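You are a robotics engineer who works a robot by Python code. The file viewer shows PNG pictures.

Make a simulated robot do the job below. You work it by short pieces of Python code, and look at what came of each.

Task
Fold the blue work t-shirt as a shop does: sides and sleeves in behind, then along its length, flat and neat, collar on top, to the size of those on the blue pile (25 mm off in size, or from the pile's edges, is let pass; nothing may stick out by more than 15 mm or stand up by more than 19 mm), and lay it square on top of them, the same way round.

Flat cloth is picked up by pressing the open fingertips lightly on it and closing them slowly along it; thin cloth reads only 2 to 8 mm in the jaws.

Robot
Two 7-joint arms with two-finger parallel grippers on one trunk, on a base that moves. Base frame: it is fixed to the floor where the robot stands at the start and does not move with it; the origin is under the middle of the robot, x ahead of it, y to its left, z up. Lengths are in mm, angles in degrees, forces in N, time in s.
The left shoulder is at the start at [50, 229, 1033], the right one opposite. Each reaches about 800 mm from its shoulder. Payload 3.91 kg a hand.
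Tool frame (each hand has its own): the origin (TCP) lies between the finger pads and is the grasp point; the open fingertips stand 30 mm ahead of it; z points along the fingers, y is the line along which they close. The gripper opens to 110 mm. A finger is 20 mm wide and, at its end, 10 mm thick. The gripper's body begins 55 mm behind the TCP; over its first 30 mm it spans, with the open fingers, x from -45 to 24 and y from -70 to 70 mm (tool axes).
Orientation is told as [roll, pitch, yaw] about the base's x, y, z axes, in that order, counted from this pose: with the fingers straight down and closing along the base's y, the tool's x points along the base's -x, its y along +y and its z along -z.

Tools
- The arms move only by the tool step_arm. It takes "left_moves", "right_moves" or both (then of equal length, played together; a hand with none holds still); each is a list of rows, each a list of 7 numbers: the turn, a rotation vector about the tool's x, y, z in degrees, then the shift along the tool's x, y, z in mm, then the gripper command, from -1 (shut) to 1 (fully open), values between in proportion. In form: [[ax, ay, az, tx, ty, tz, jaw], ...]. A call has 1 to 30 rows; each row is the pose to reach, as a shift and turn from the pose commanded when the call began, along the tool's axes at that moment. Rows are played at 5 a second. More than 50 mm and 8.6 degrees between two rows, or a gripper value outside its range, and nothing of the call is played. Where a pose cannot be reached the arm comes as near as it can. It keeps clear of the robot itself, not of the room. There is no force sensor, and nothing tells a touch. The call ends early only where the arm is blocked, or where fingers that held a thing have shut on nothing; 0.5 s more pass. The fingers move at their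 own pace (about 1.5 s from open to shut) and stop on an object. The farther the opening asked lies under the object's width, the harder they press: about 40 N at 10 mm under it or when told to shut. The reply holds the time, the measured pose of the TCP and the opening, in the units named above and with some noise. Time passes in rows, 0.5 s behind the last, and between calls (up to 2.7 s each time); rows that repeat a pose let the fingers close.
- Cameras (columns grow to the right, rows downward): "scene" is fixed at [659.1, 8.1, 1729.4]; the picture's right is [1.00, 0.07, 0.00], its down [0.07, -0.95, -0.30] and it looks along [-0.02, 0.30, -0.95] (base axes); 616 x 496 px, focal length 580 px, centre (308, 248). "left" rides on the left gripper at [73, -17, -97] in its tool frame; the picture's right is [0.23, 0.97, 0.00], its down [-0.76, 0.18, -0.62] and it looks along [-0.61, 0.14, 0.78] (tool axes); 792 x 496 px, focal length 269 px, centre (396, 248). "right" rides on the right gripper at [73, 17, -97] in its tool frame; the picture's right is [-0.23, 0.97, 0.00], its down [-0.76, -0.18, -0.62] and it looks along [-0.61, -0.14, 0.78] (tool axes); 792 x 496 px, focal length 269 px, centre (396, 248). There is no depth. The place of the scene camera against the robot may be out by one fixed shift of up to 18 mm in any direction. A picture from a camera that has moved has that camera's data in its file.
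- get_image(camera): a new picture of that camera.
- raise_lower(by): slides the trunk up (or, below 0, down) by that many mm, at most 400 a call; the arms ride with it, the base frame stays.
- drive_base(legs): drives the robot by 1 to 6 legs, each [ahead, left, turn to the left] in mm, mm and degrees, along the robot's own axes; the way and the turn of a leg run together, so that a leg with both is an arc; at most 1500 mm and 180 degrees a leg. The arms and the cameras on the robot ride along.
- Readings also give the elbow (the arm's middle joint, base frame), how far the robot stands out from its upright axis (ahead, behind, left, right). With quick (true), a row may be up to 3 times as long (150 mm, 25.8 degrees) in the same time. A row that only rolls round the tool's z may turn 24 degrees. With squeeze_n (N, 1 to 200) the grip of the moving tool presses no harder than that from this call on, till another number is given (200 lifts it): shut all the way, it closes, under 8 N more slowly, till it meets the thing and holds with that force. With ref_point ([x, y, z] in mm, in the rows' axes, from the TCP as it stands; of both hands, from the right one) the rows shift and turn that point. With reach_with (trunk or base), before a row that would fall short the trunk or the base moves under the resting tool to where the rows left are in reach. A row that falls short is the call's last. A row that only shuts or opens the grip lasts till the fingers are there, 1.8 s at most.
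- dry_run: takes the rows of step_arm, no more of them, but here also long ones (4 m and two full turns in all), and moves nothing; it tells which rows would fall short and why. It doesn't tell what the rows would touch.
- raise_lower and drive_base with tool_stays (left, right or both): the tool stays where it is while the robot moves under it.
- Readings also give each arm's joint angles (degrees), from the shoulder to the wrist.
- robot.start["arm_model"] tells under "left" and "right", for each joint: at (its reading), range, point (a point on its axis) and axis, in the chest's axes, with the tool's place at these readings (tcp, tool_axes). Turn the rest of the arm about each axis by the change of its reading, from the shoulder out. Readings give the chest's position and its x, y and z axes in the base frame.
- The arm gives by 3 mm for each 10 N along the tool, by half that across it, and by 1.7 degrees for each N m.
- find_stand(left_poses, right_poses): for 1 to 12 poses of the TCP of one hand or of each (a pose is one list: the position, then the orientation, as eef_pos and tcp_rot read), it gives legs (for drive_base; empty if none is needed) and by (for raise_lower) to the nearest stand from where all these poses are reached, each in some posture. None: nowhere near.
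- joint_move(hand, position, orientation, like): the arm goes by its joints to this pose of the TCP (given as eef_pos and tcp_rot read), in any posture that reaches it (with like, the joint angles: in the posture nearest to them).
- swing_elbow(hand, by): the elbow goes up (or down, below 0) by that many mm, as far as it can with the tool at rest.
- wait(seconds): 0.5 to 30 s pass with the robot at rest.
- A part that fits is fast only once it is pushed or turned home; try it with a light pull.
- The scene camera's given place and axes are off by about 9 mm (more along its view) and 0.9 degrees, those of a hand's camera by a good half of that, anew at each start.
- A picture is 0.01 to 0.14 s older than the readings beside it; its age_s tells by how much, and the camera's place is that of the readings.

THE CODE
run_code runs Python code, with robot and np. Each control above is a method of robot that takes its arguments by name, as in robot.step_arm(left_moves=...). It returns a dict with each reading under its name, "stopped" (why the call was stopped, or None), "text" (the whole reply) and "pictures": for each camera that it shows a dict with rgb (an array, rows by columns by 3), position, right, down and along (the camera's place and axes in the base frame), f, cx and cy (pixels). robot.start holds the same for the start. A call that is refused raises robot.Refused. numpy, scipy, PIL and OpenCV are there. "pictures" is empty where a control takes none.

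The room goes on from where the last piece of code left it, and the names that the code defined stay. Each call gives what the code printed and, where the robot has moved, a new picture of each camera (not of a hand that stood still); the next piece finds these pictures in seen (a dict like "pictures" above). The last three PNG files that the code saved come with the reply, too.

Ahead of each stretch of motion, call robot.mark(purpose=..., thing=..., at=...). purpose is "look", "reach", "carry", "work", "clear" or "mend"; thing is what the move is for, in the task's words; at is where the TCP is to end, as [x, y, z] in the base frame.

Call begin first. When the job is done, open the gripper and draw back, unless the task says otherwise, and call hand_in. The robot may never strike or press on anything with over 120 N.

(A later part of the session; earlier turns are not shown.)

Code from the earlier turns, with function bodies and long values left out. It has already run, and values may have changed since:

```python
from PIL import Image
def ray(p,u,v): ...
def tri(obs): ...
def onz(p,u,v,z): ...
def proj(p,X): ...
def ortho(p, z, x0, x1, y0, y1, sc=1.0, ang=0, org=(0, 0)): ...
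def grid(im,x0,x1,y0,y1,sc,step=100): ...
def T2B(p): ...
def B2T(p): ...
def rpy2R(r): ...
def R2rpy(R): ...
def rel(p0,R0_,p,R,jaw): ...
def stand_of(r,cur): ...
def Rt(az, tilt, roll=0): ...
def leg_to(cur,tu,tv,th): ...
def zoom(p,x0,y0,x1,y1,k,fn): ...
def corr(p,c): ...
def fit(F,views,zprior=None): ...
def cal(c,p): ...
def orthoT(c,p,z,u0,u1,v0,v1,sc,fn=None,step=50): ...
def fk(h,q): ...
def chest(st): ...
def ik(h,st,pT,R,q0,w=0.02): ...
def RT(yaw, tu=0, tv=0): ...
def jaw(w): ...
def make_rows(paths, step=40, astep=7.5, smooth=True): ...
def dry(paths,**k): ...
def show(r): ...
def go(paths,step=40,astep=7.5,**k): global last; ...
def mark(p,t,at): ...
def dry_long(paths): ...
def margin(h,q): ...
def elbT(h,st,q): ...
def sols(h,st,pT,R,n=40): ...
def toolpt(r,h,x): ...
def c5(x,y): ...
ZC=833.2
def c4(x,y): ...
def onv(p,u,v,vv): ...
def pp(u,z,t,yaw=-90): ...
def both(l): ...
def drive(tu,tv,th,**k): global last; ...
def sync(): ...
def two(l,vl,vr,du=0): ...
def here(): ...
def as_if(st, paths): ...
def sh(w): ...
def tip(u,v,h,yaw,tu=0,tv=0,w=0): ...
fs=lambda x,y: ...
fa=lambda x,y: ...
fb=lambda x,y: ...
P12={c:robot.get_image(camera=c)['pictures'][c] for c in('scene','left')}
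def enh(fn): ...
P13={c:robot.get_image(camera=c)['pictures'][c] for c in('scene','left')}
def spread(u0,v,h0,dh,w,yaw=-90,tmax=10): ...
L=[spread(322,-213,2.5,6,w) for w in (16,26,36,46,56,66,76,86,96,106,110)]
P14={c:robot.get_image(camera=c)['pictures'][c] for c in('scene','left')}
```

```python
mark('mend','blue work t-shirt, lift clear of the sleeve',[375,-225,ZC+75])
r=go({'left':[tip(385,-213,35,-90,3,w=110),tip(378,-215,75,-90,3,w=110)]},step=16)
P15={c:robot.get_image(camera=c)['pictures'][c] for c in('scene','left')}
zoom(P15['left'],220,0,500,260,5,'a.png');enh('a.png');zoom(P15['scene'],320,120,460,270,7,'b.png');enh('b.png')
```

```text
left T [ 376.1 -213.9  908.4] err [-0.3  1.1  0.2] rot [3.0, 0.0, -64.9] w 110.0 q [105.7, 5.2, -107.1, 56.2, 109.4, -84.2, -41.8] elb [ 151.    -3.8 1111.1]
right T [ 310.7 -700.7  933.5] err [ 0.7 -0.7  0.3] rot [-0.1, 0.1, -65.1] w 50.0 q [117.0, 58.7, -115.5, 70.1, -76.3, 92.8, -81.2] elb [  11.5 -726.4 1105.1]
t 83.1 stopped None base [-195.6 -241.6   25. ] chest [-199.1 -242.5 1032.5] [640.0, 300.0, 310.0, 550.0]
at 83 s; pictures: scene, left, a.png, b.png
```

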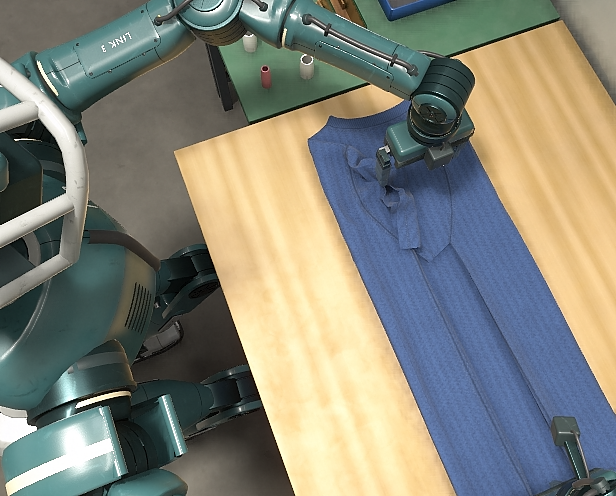

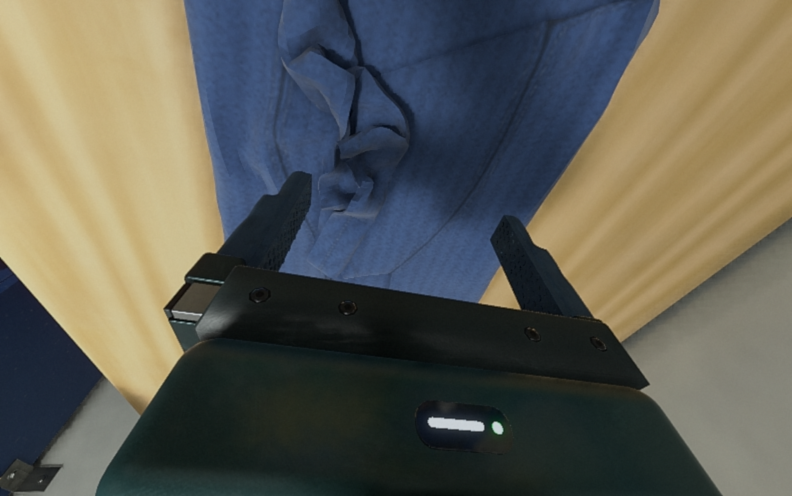

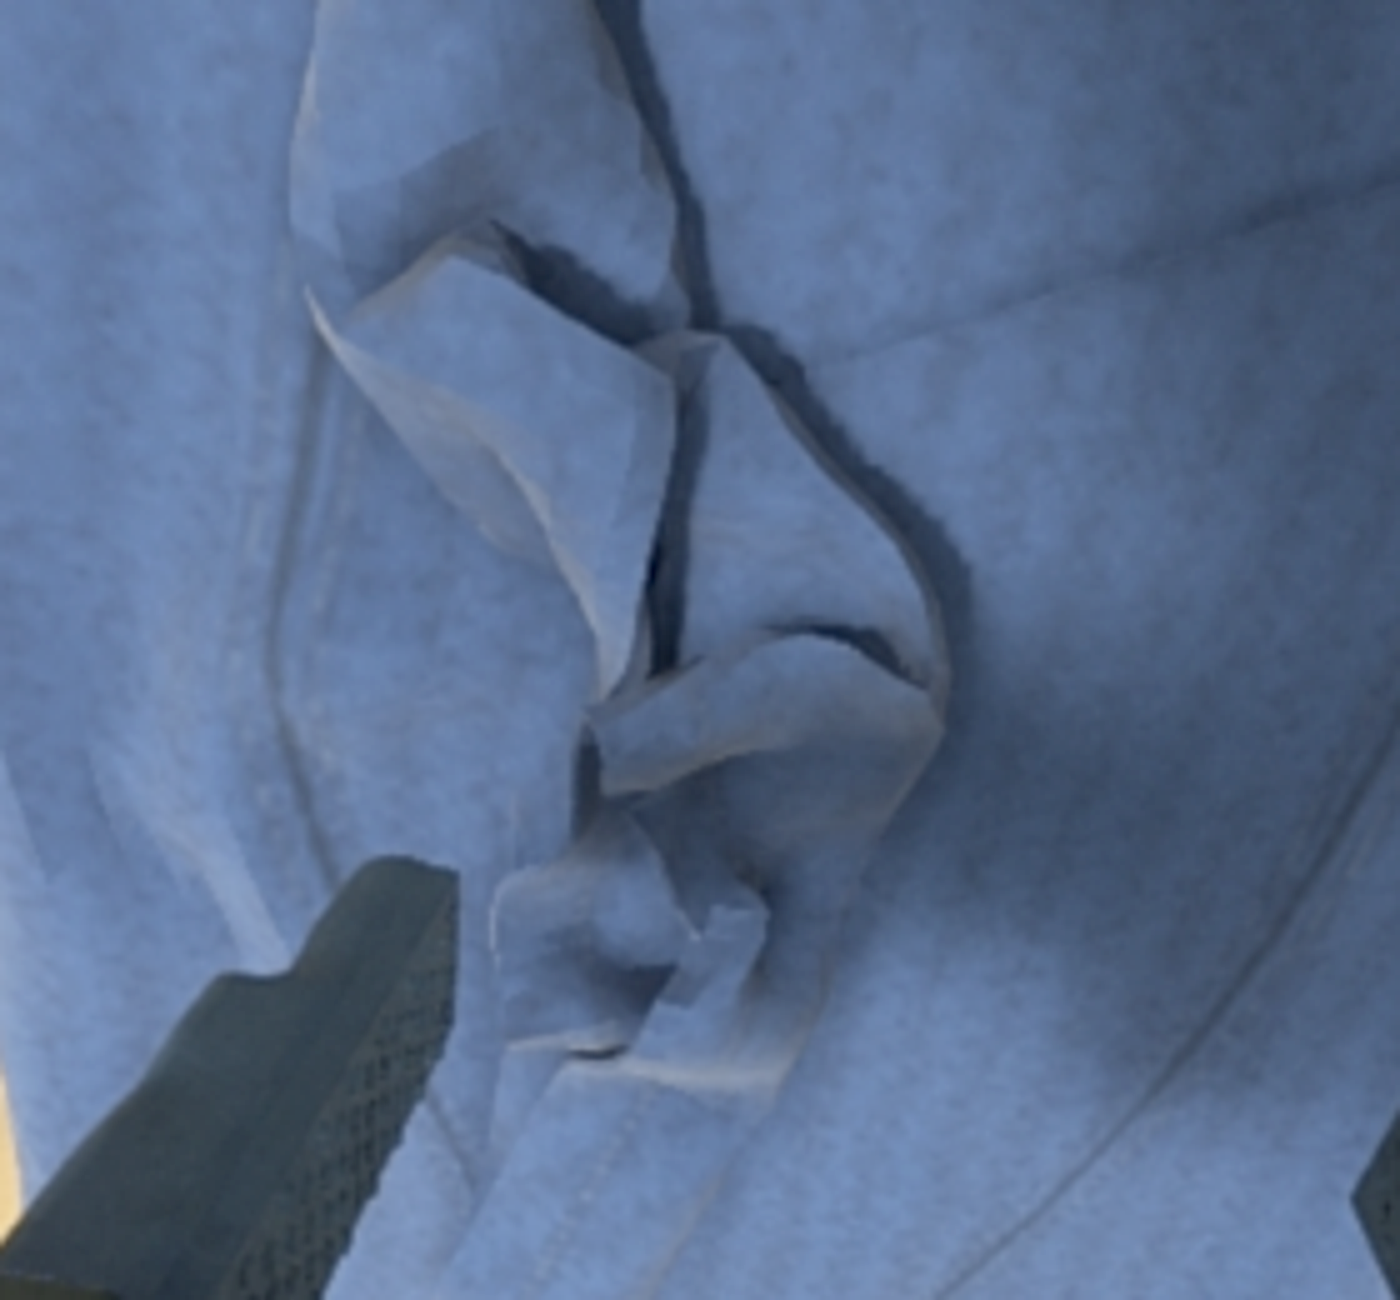

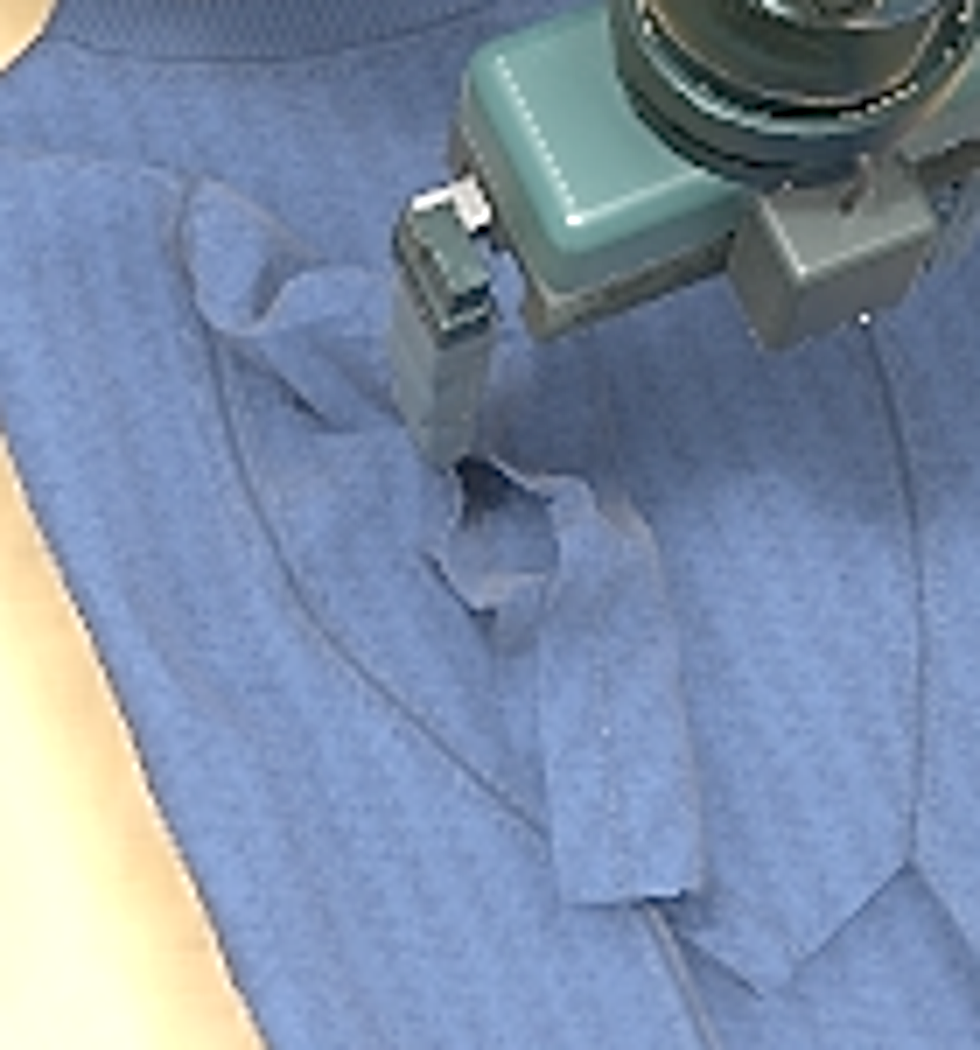

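```python
La=cal('left',P15['left']);Lb=cal('left',P14['left'])
fa=lambda x,y:(220+x/5,y/5);fb=lambda x,y:(200+x/4,y/4)
for n,a,b in(('arch near',(603,795),(425,840)),('arch top',(800,635),(600,690)),('arch far',(942,725),(803,795)),('D',(720,335),(548,372)),('mouth c',(698,938),(528,965)),('mouth c2',(765,910),(612,930)),('E',(605,700),(447,690)),('pit',(492,220),(265,222)),('wedge',(675,380),(490,485)),('wedge2',(305,288),(78,400)),('mouth low',(600,1055),(445,1068)),('mouth3',(630,810),(465,852)),('seam',(268,660),(62,610))):
    x,e=tri([(La,*fa(*a)),(Lb,*fb(*b))]);print(n,B2T(x),e)
a=orthoT('scene',P15['scene'],820,270,450,-340,-90,5,step=25);b=orthoT('left',P15['left'],820,270,450,-340,-90,5,step=25)
Image.fromarray(np.hstack([a,b])).save('a.png');enh('a.png')
```

```text
arch near [ 334.6 -208.7  833.2] [1.1, 1.1]
arch top [ 354.  -177.4  853. ] [2.3, 2.3]
arch far [ 374.7 -187.4  843.9] [0.9, 0.9]
D [ 343.1 -154.9  838.4] [0.5, 0.5]
mouth c [ 348.9 -228.2  829.8] [2.3, 2.3]
mouth c2 [ 358.8 -226.5  820.7] [1.8, 1.8]
E [ 330.4 -208.4  795.5] [2.0, 2.0]
pit [ 316.9 -151.4  826.2] [0.3, 0.3]
wedge [ 341.3 -157.5  862.7] [1.8, 1.8]
wedge2 [ 303.4 -162.9  840.7] [3.8, 3.8]
mouth low [ 337.5 -254.9  823.9] [1.7, 1.7]
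mouth3 [ 338.4 -211.9  829.2] [0.8, 0.8]
seam [ 281.  -209.9  797.2] [4.4, 4.4]
at 83 s; pictures: a.png
```

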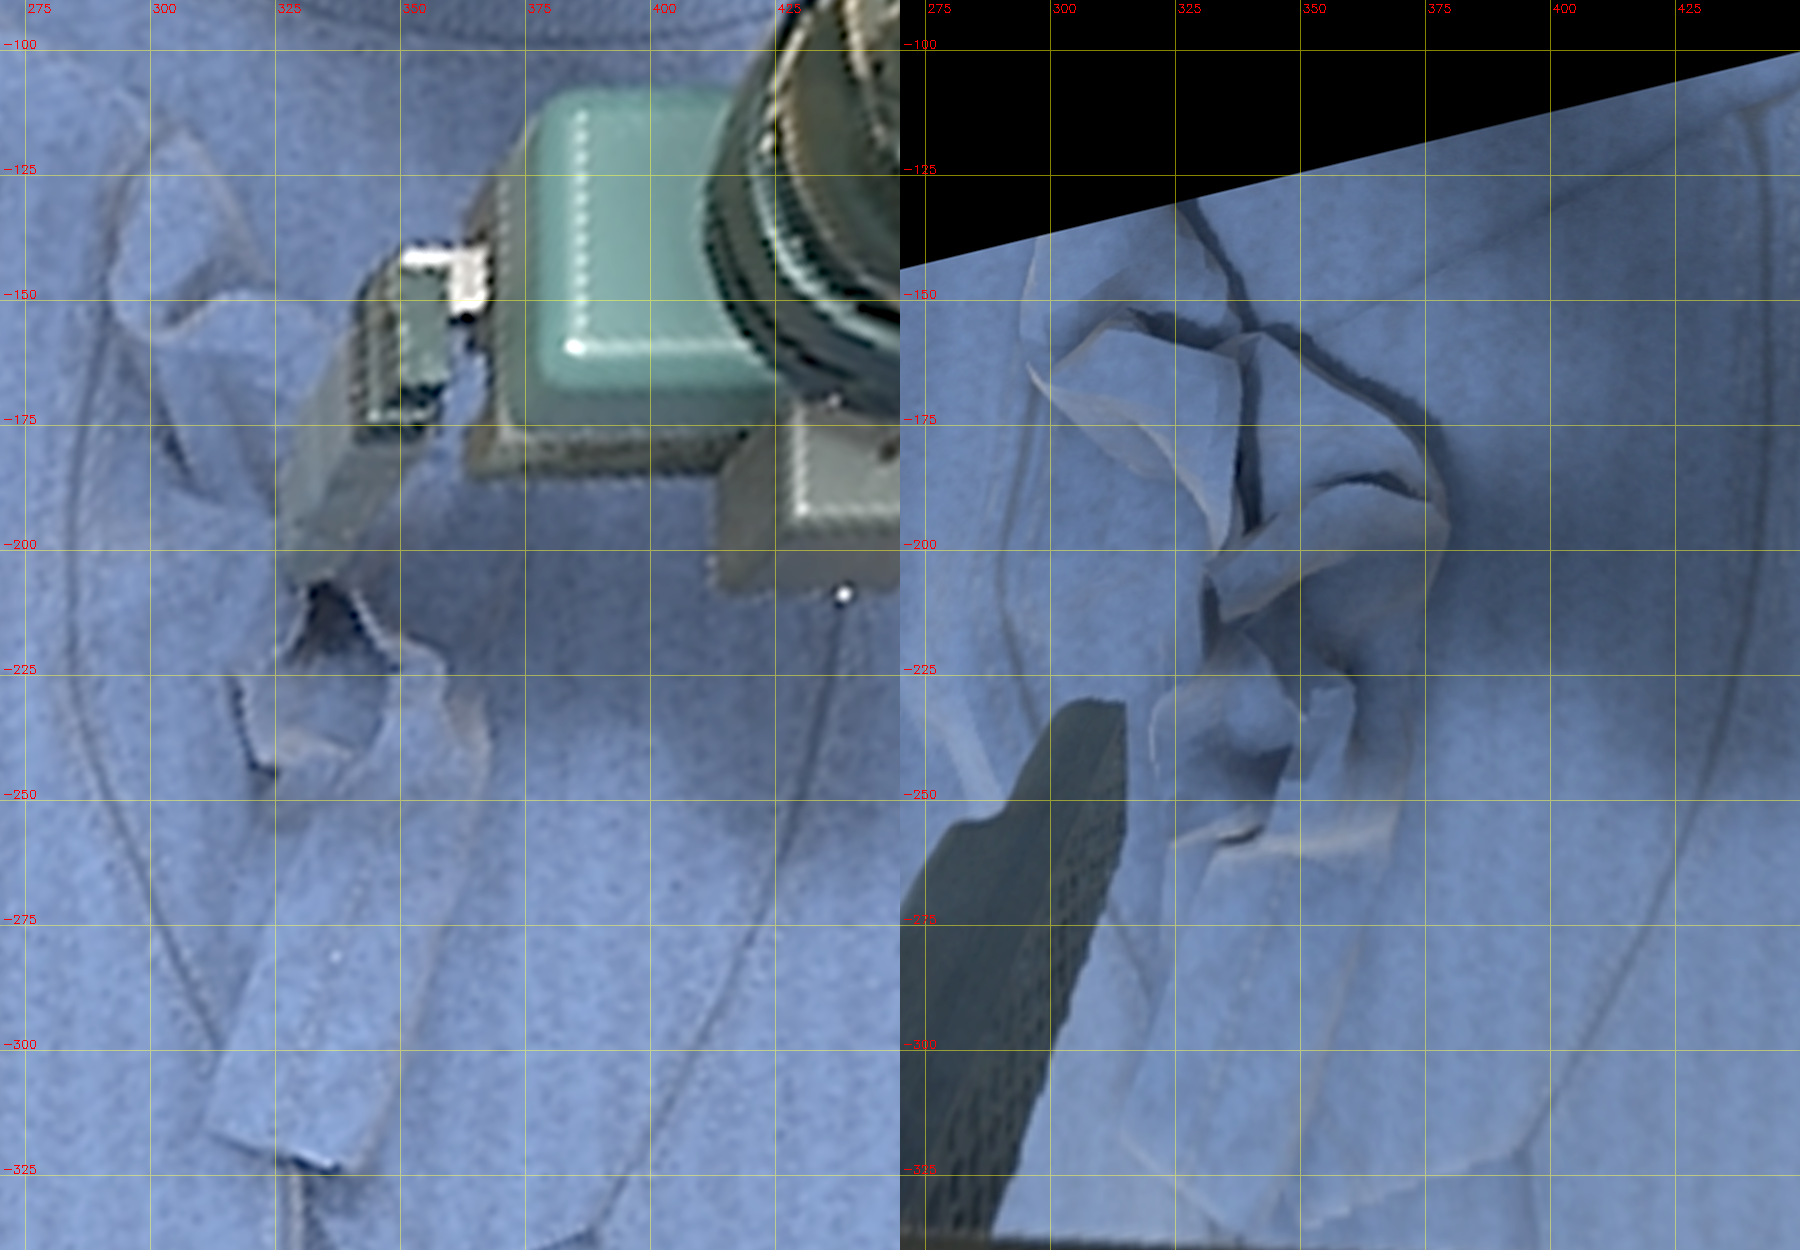

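```python
mark('mend','blue work t-shirt, tip of the sleeve',[338,-215,ZC+17])
r=go({'left':[tip(337,-215,48,-90,0,w=44),tip(337,-215,17,-90,0,w=44)]},step=[14,10])
Pa=robot.get_image(camera='left')['pictures']['left'];zoom(Pa,280,80,540,300,5,'a.png');enh('a.png')
r=go({'left':[tip(337+(44-w)*0.15,-215,17,-90,0,w=w) for w in (36,28,21,14,0,0)]})
r=go({'left':[tip(348,-215,38,-90,2),tip(365,-214,58,-90,6)]},step=12)
P16={c:robot.get_image(camera=c)['pictures'][c] for c in('scene','left')}
zoom(P16['left'],200,0,560,300,4,'b.png');enh('b.png');zoom(P16['scene'],290,80,500,290,5,'c.png')
```

```text
left T [ 336.3 -214.3  849.6] err [-0.7  0.7 -0.6] rot [0.1, -0.1, -64.9] w 43.8 q [102.5, 9.5, -109.5, 69.0, 108.1, -78.5, -34.2] elb [ 153.9   19.1 1092.9]
right T [ 310.6 -700.8  933.5] err [ 0.6 -0.8  0.3] rot [-0.1, 0.2, -65.1] w 50.0 q [117.0, 58.7, -115.5, 70.1, -76.3, 92.8, -81.2] elb [  11.5 -726.4 1105.1]
t 85.2 stopped None base [-195.6 -241.6   25. ] chest [-199.2 -242.6 1032.5] [590.0, 300.0, 330.0, 550.0]
left T [ 342.5 -214.1  850.2] err [-1.1  0.9  0. ] rot [0.0, 0.0, -64.9] w 3.2 q [102.1, 8.8, -109.3, 66.9, 108.1, -79.1, -35.6] elb [ 154.5   15.6 1091. ]
right T [ 310.5 -700.8  933.5] err [ 0.5 -0.8  0.3] rot [-0.1, 0.2, -65.1] w 50.0 q [117.0, 58.7, -115.5, 70.1, -76.3, 92.8, -81.2] elb [  11.5 -726.4 1105.1]
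t 86.9 stopped None base [-195.6 -241.6   25. ] chest [-199.2 -242.6 1032.5] [600.0, 300.0, 330.0, 550.0]
left T [ 362.  -213.3  890.9] err [ 0.1  0.7 -0.1] rot [6.0, 0.0, -64.7] w 3.2 q [106.4, 8.8, -109.1, 66.4, 106.7, -78.5, -35.5] elb [ 149.7   14.6 1114.1]
right T [ 310.6 -700.8  933.3] err [ 0.6 -0.8  0.1] rot [-0.1, 0.2, -65.1] w 50.0 q [116.9, 58.8, -115.6, 70.2, -76.4, 92.7, -81.2] elb [  11.5 -726.4 1105.1]
t 88.4 stopped None base [-195.6 -241.6   25. ] chest [-199.1 -242.6 1033.3] [610.0, 300.0, 330.0, 550.0]
at 89 s; pictures: scene, left, a.png, b.png, c.png
```

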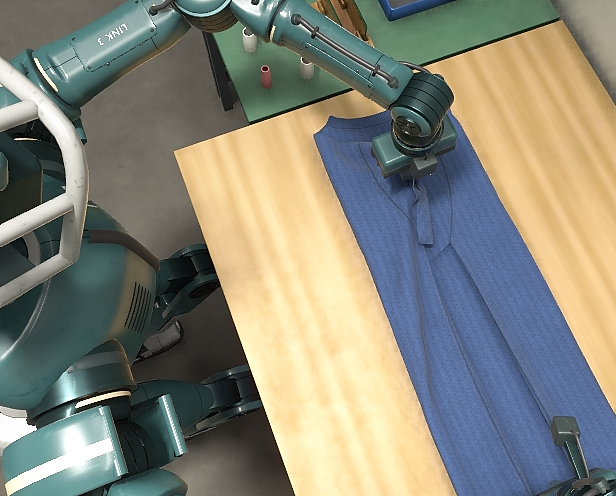

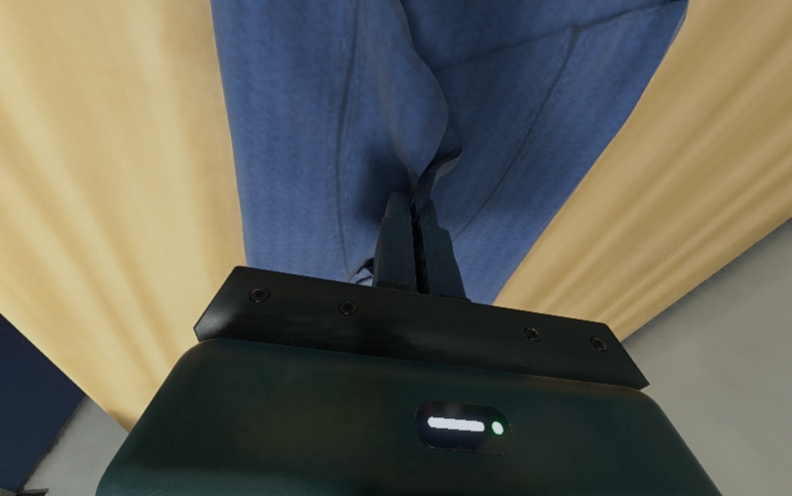

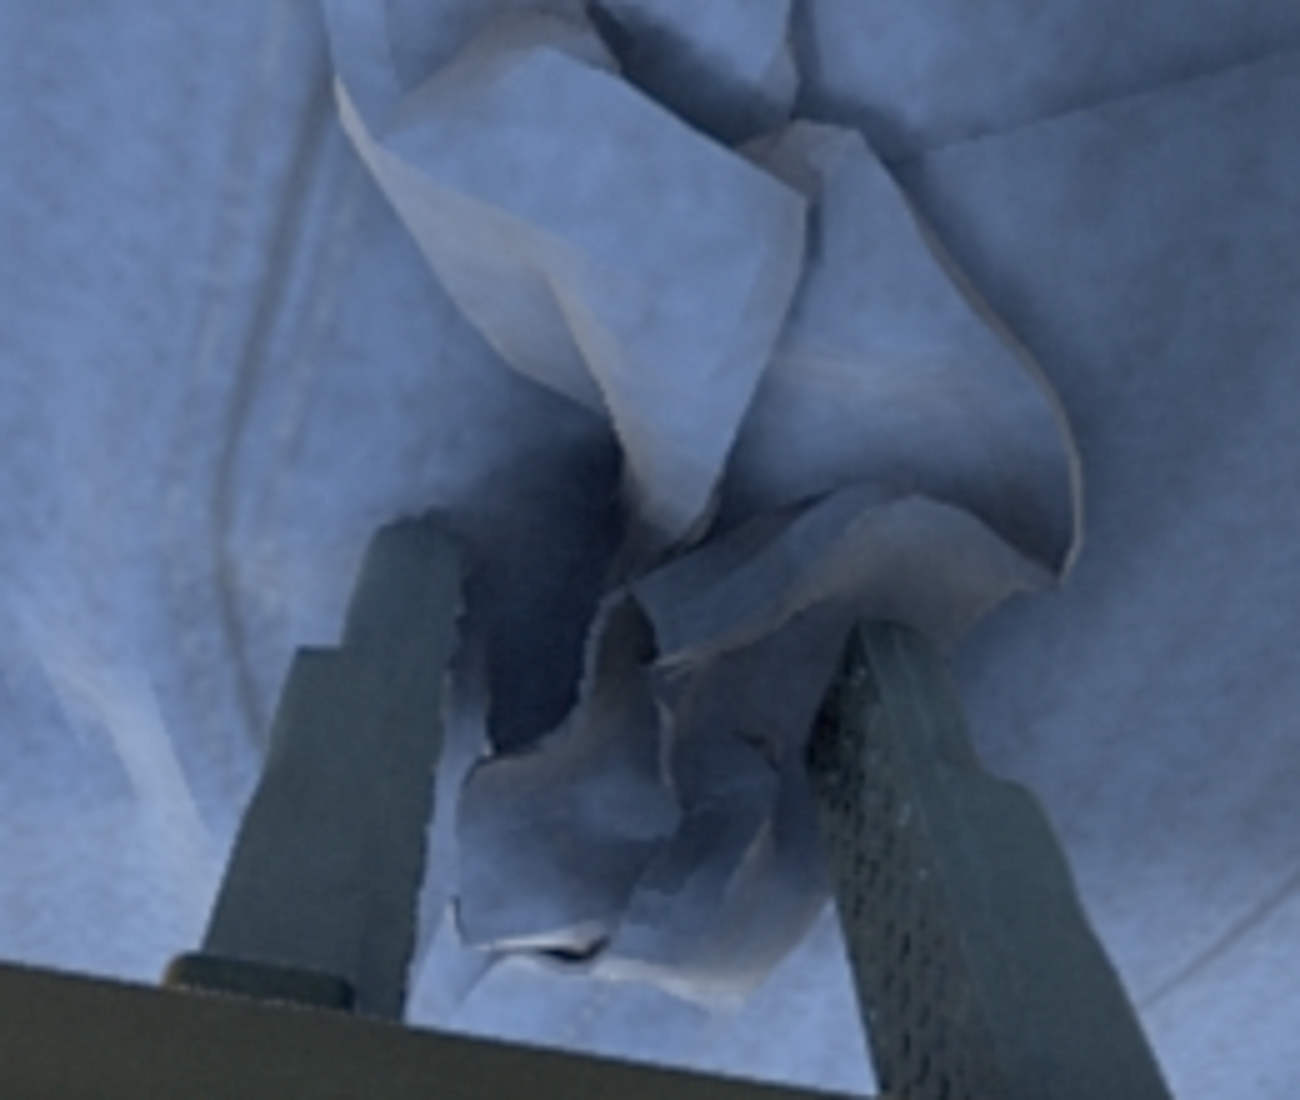

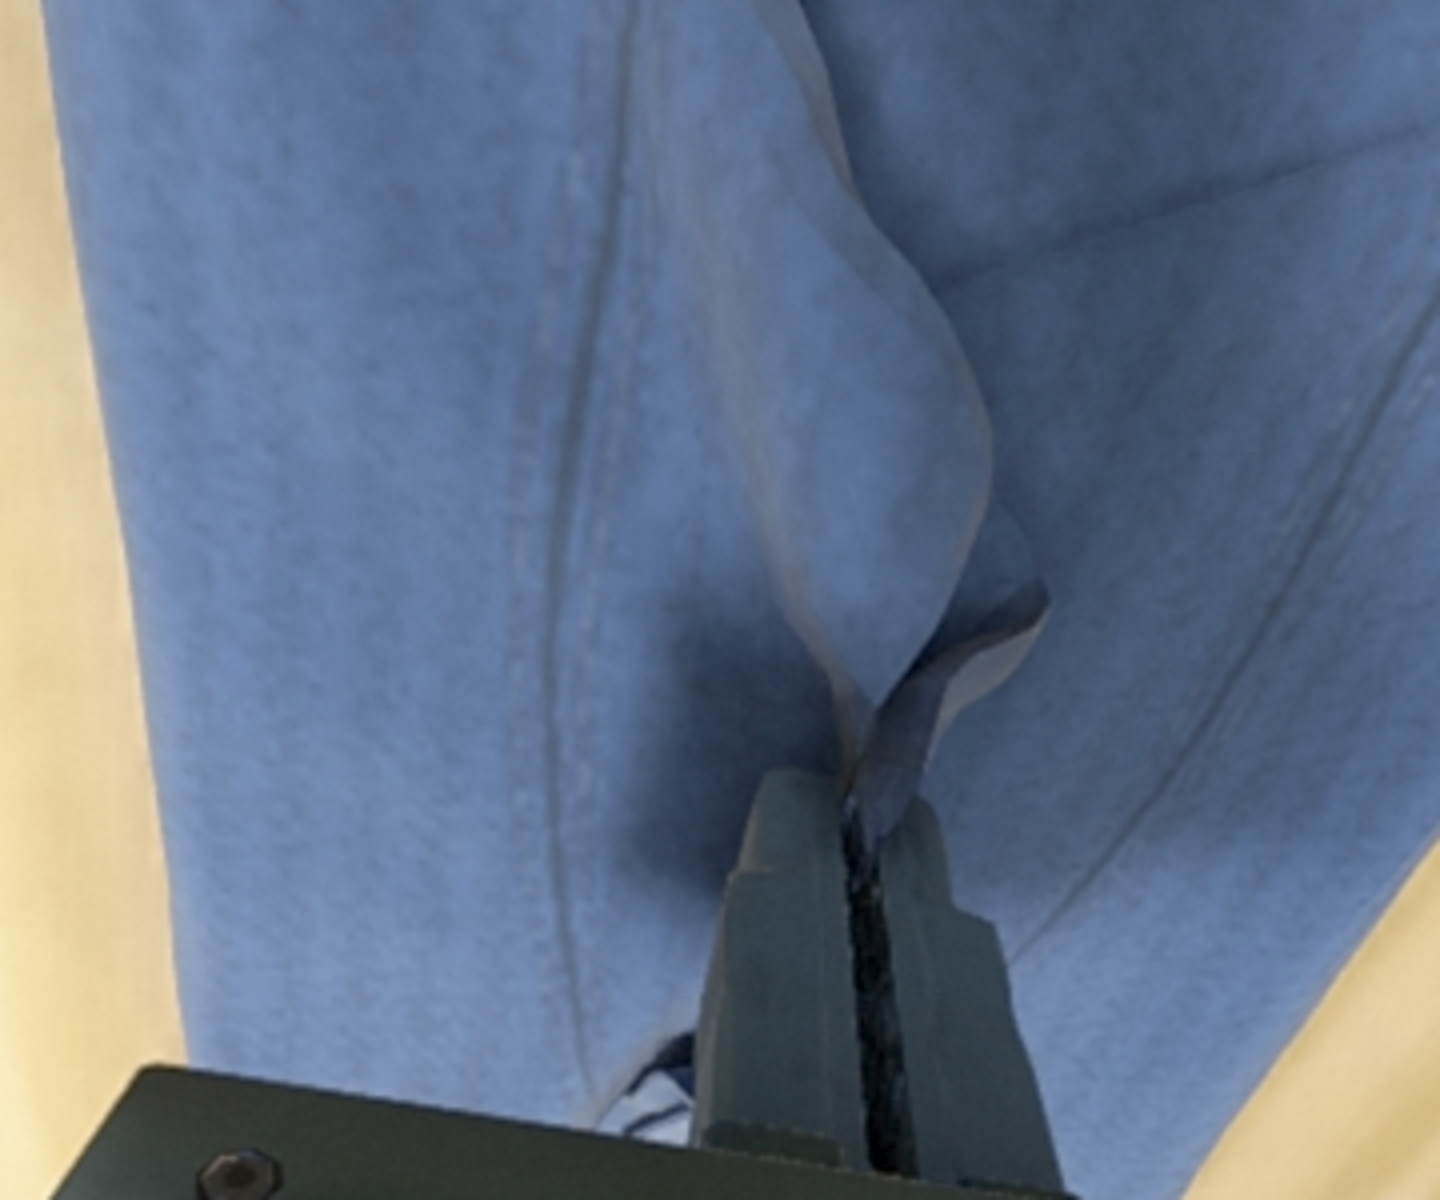

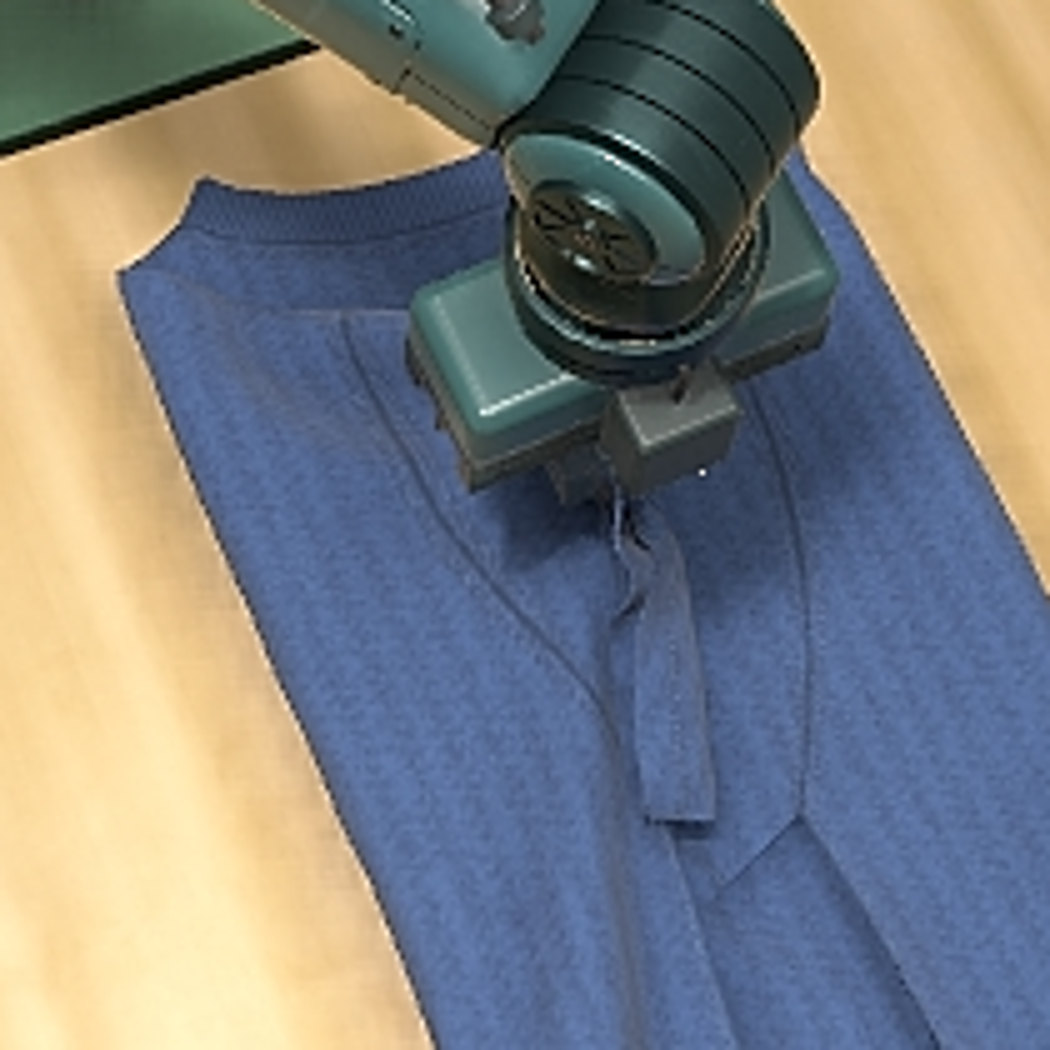

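```python
pth={'left':[tip(330,-214,72,-90,4),tip(300,-214,82,-90,2),tip(275,-214,88,-90,0)],
'right':[tip(308,-590,100,-90,0,15,w=50),tip(304,-470,92,-90,0,33,w=50),tip(300,-355,80,-90,0,50,w=50)]}
dry_long(pth)
mark('mend','blue work t-shirt, bunched sleeve',pth['right'][-1][0])
r=go(pth,step=35)
P17={c:robot.get_image(camera=c)['pictures'][c] for c in('scene','left','right')}
zoom(P17['right'],220,0,560,260,4,'a.png');enh('a.png');zoom(P17['left'],300,40,560,300,4,'b.png');enh('b.png')
```

```text
3 rows: every row is in reach
left T [ 274.6 -213.   921.5] err [-0.4  1.   0.3] rot [0.3, 0.2, -64.9] w 3.2 q [112.4, 15.5, -106.2, 85.8, 112.0, -82.4, -24.1] elb [ 134.4   50.5 1144.2]
right T [ 300.1 -378.1  902.8] err [ 0.1 -0.1  0.3] rot [0.0, 50.1, -65.0] w 50.0 q [96.0, 51.4, -100.1, 92.1, -41.7, 56.4, -66.0] elb [  58.7 -701.  1052. ]
t 91.2 stopped None base [-195.6 -241.6   25. ] chest [-199.2 -242.3 1033.4] [560.0, 300.0, 360.0, 520.0]
at 91 s; pictures: scene, right, left, a.png, b.png
```

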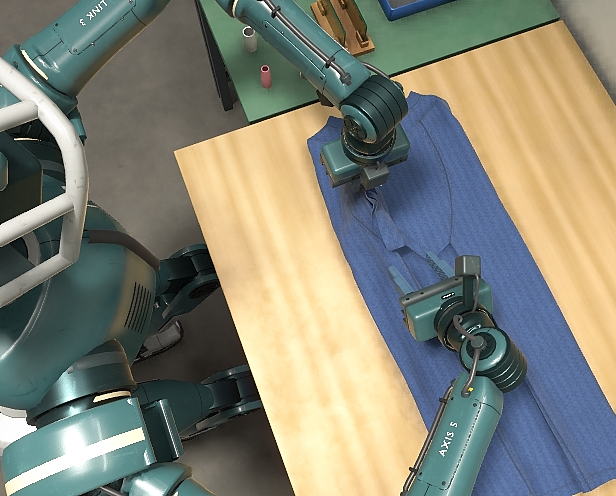

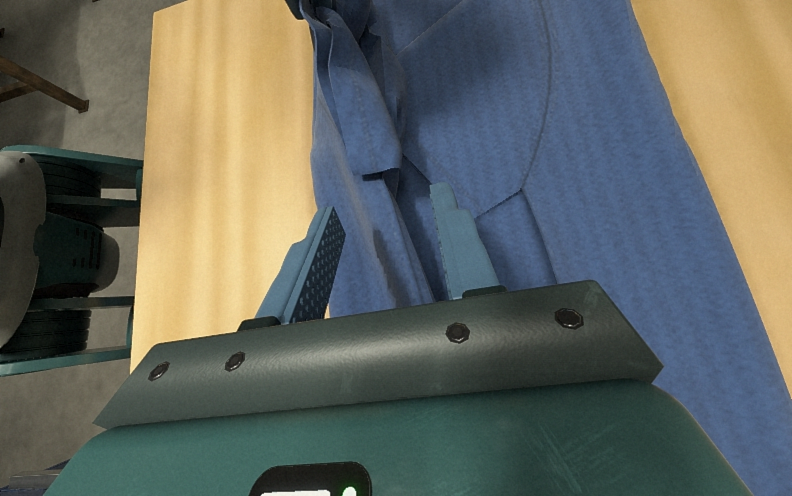

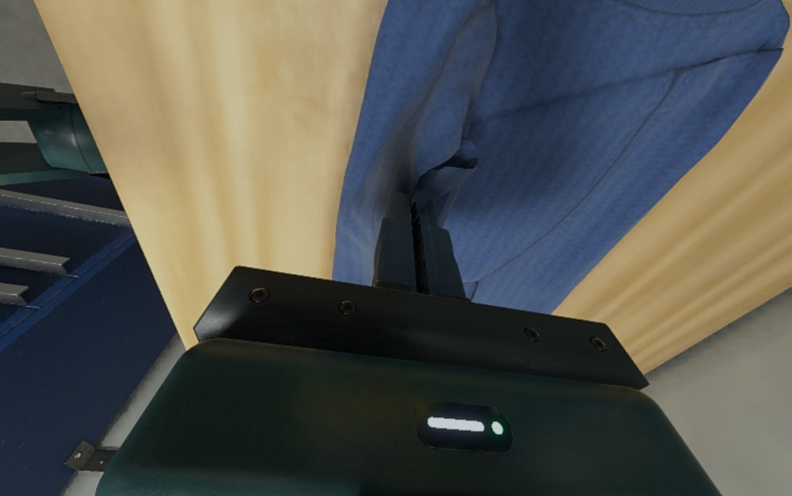

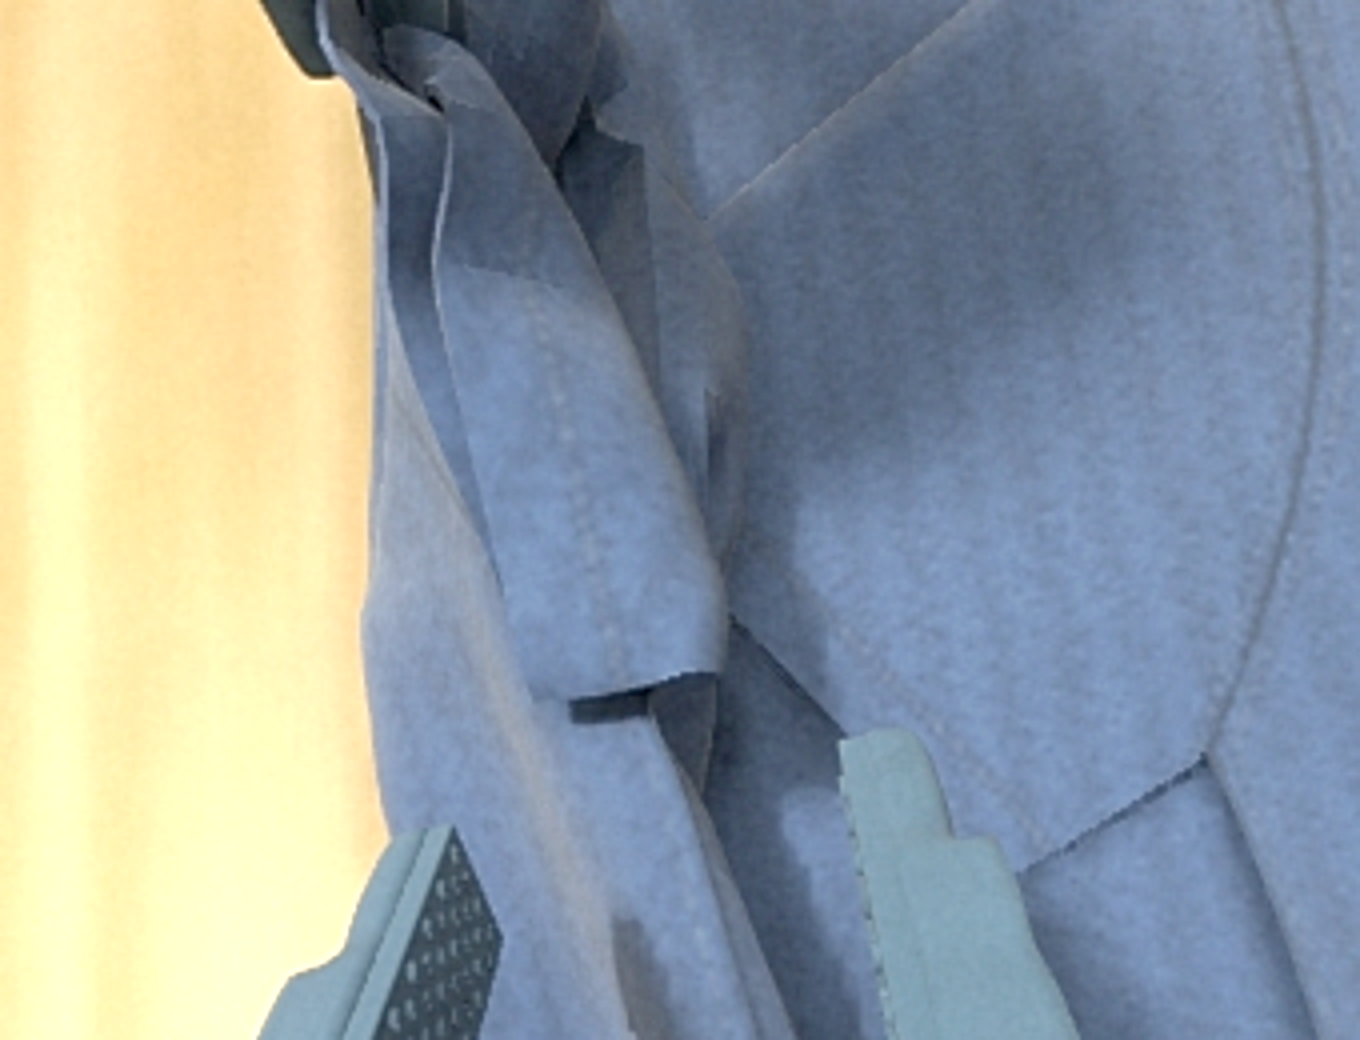

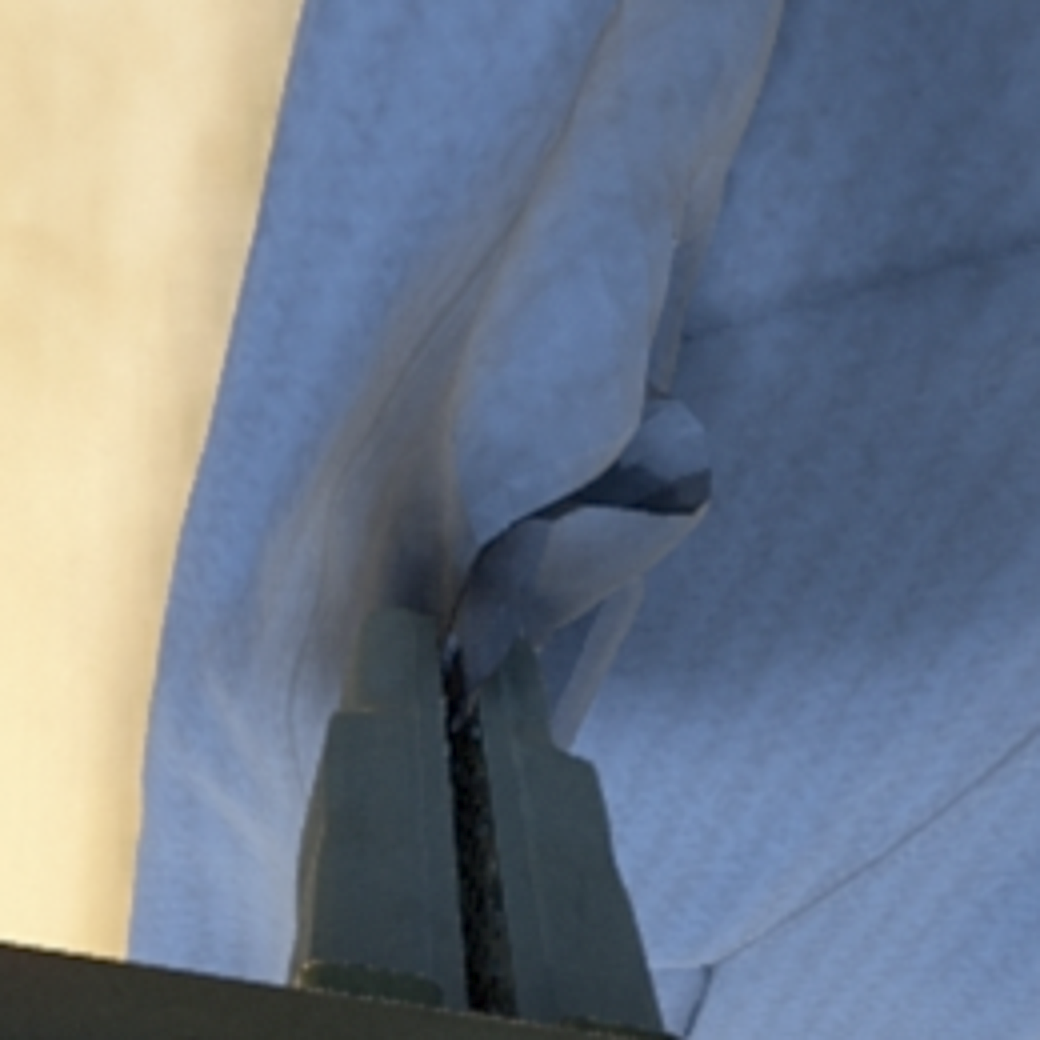

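```python
mark('mend','blue work t-shirt, lay the flap back down',[338,-214,ZC+17])
pth={'left':[tip(305,-214,72,-90,0,-4),tip(328,-214,48,-90,0,-8),tip(338,-214,20,-90,0,-10),tip(338,-214,20,-90,0,-10,w=26),tip(336,-210,50,-90,0,-18,w=26),tip(292,-185,62,-90,0,-32,w=0)],
'right':[tip(310,-355,82,-90,0,50,w=50),tip(322,-350,85,-90,0,48,w=46),tip(330,-345,85,-90,0,46,w=42),tip(330,-345,85,-90,0,46,w=42),tip(335,-320,80,-90,0,42,w=40),tip(340,-290,70,-90,0,38,w=36)]}
dry_long({'left':pth['left']+[tip(288,-190,5,-90,0,-32,w=0)]*2,'right':pth['right']+[tip(345,-245,16,-90,0,35,w=36),tip(430,-262,25,-90,12,35,w=0)]})
r=go(pth,step=15)
P18={c:robot.get_image(camera=c)['pictures'][c] for c in('scene','left','right')}
zoom(P18['right'],240,20,540,280,4,'a.png');enh('a.png');zoom(P18['left'],340,60,640,320,4,'b.png');enh('b.png');zoom(P18['scene'],320,120,460,270,7,'c.png');enh('c.png')
```

```text
8 rows: every row is in reach
left T [ 291.5 -167.9  890.8] err [-0.5  1.2  0.2] rot [-0.1, -31.9, -65.1] w 0.0 q [98.4, 38.8, -97.9, 94.1, 116.8, -61.6, -41.2] elb [ 102.   165.7 1065.9]
right T [ 340.3 -309.2  897. ] err [ 0.3 -0.7  0.2] rot [-0.1, 38.3, -64.9] w 35.6 q [101.6, 33.0, -105.8, 80.1, -47.3, 57.7, -56.3] elb [ 116.5 -624.2 1081.1]
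t 95.4 stopped None base [-195.6 -241.6   25. ] chest [-199.2 -242.3 1032. ] [600.0, 300.0, 470.0, 450.0]
at 95 s; pictures: scene, right, left, a.png, b.png, c.png
```

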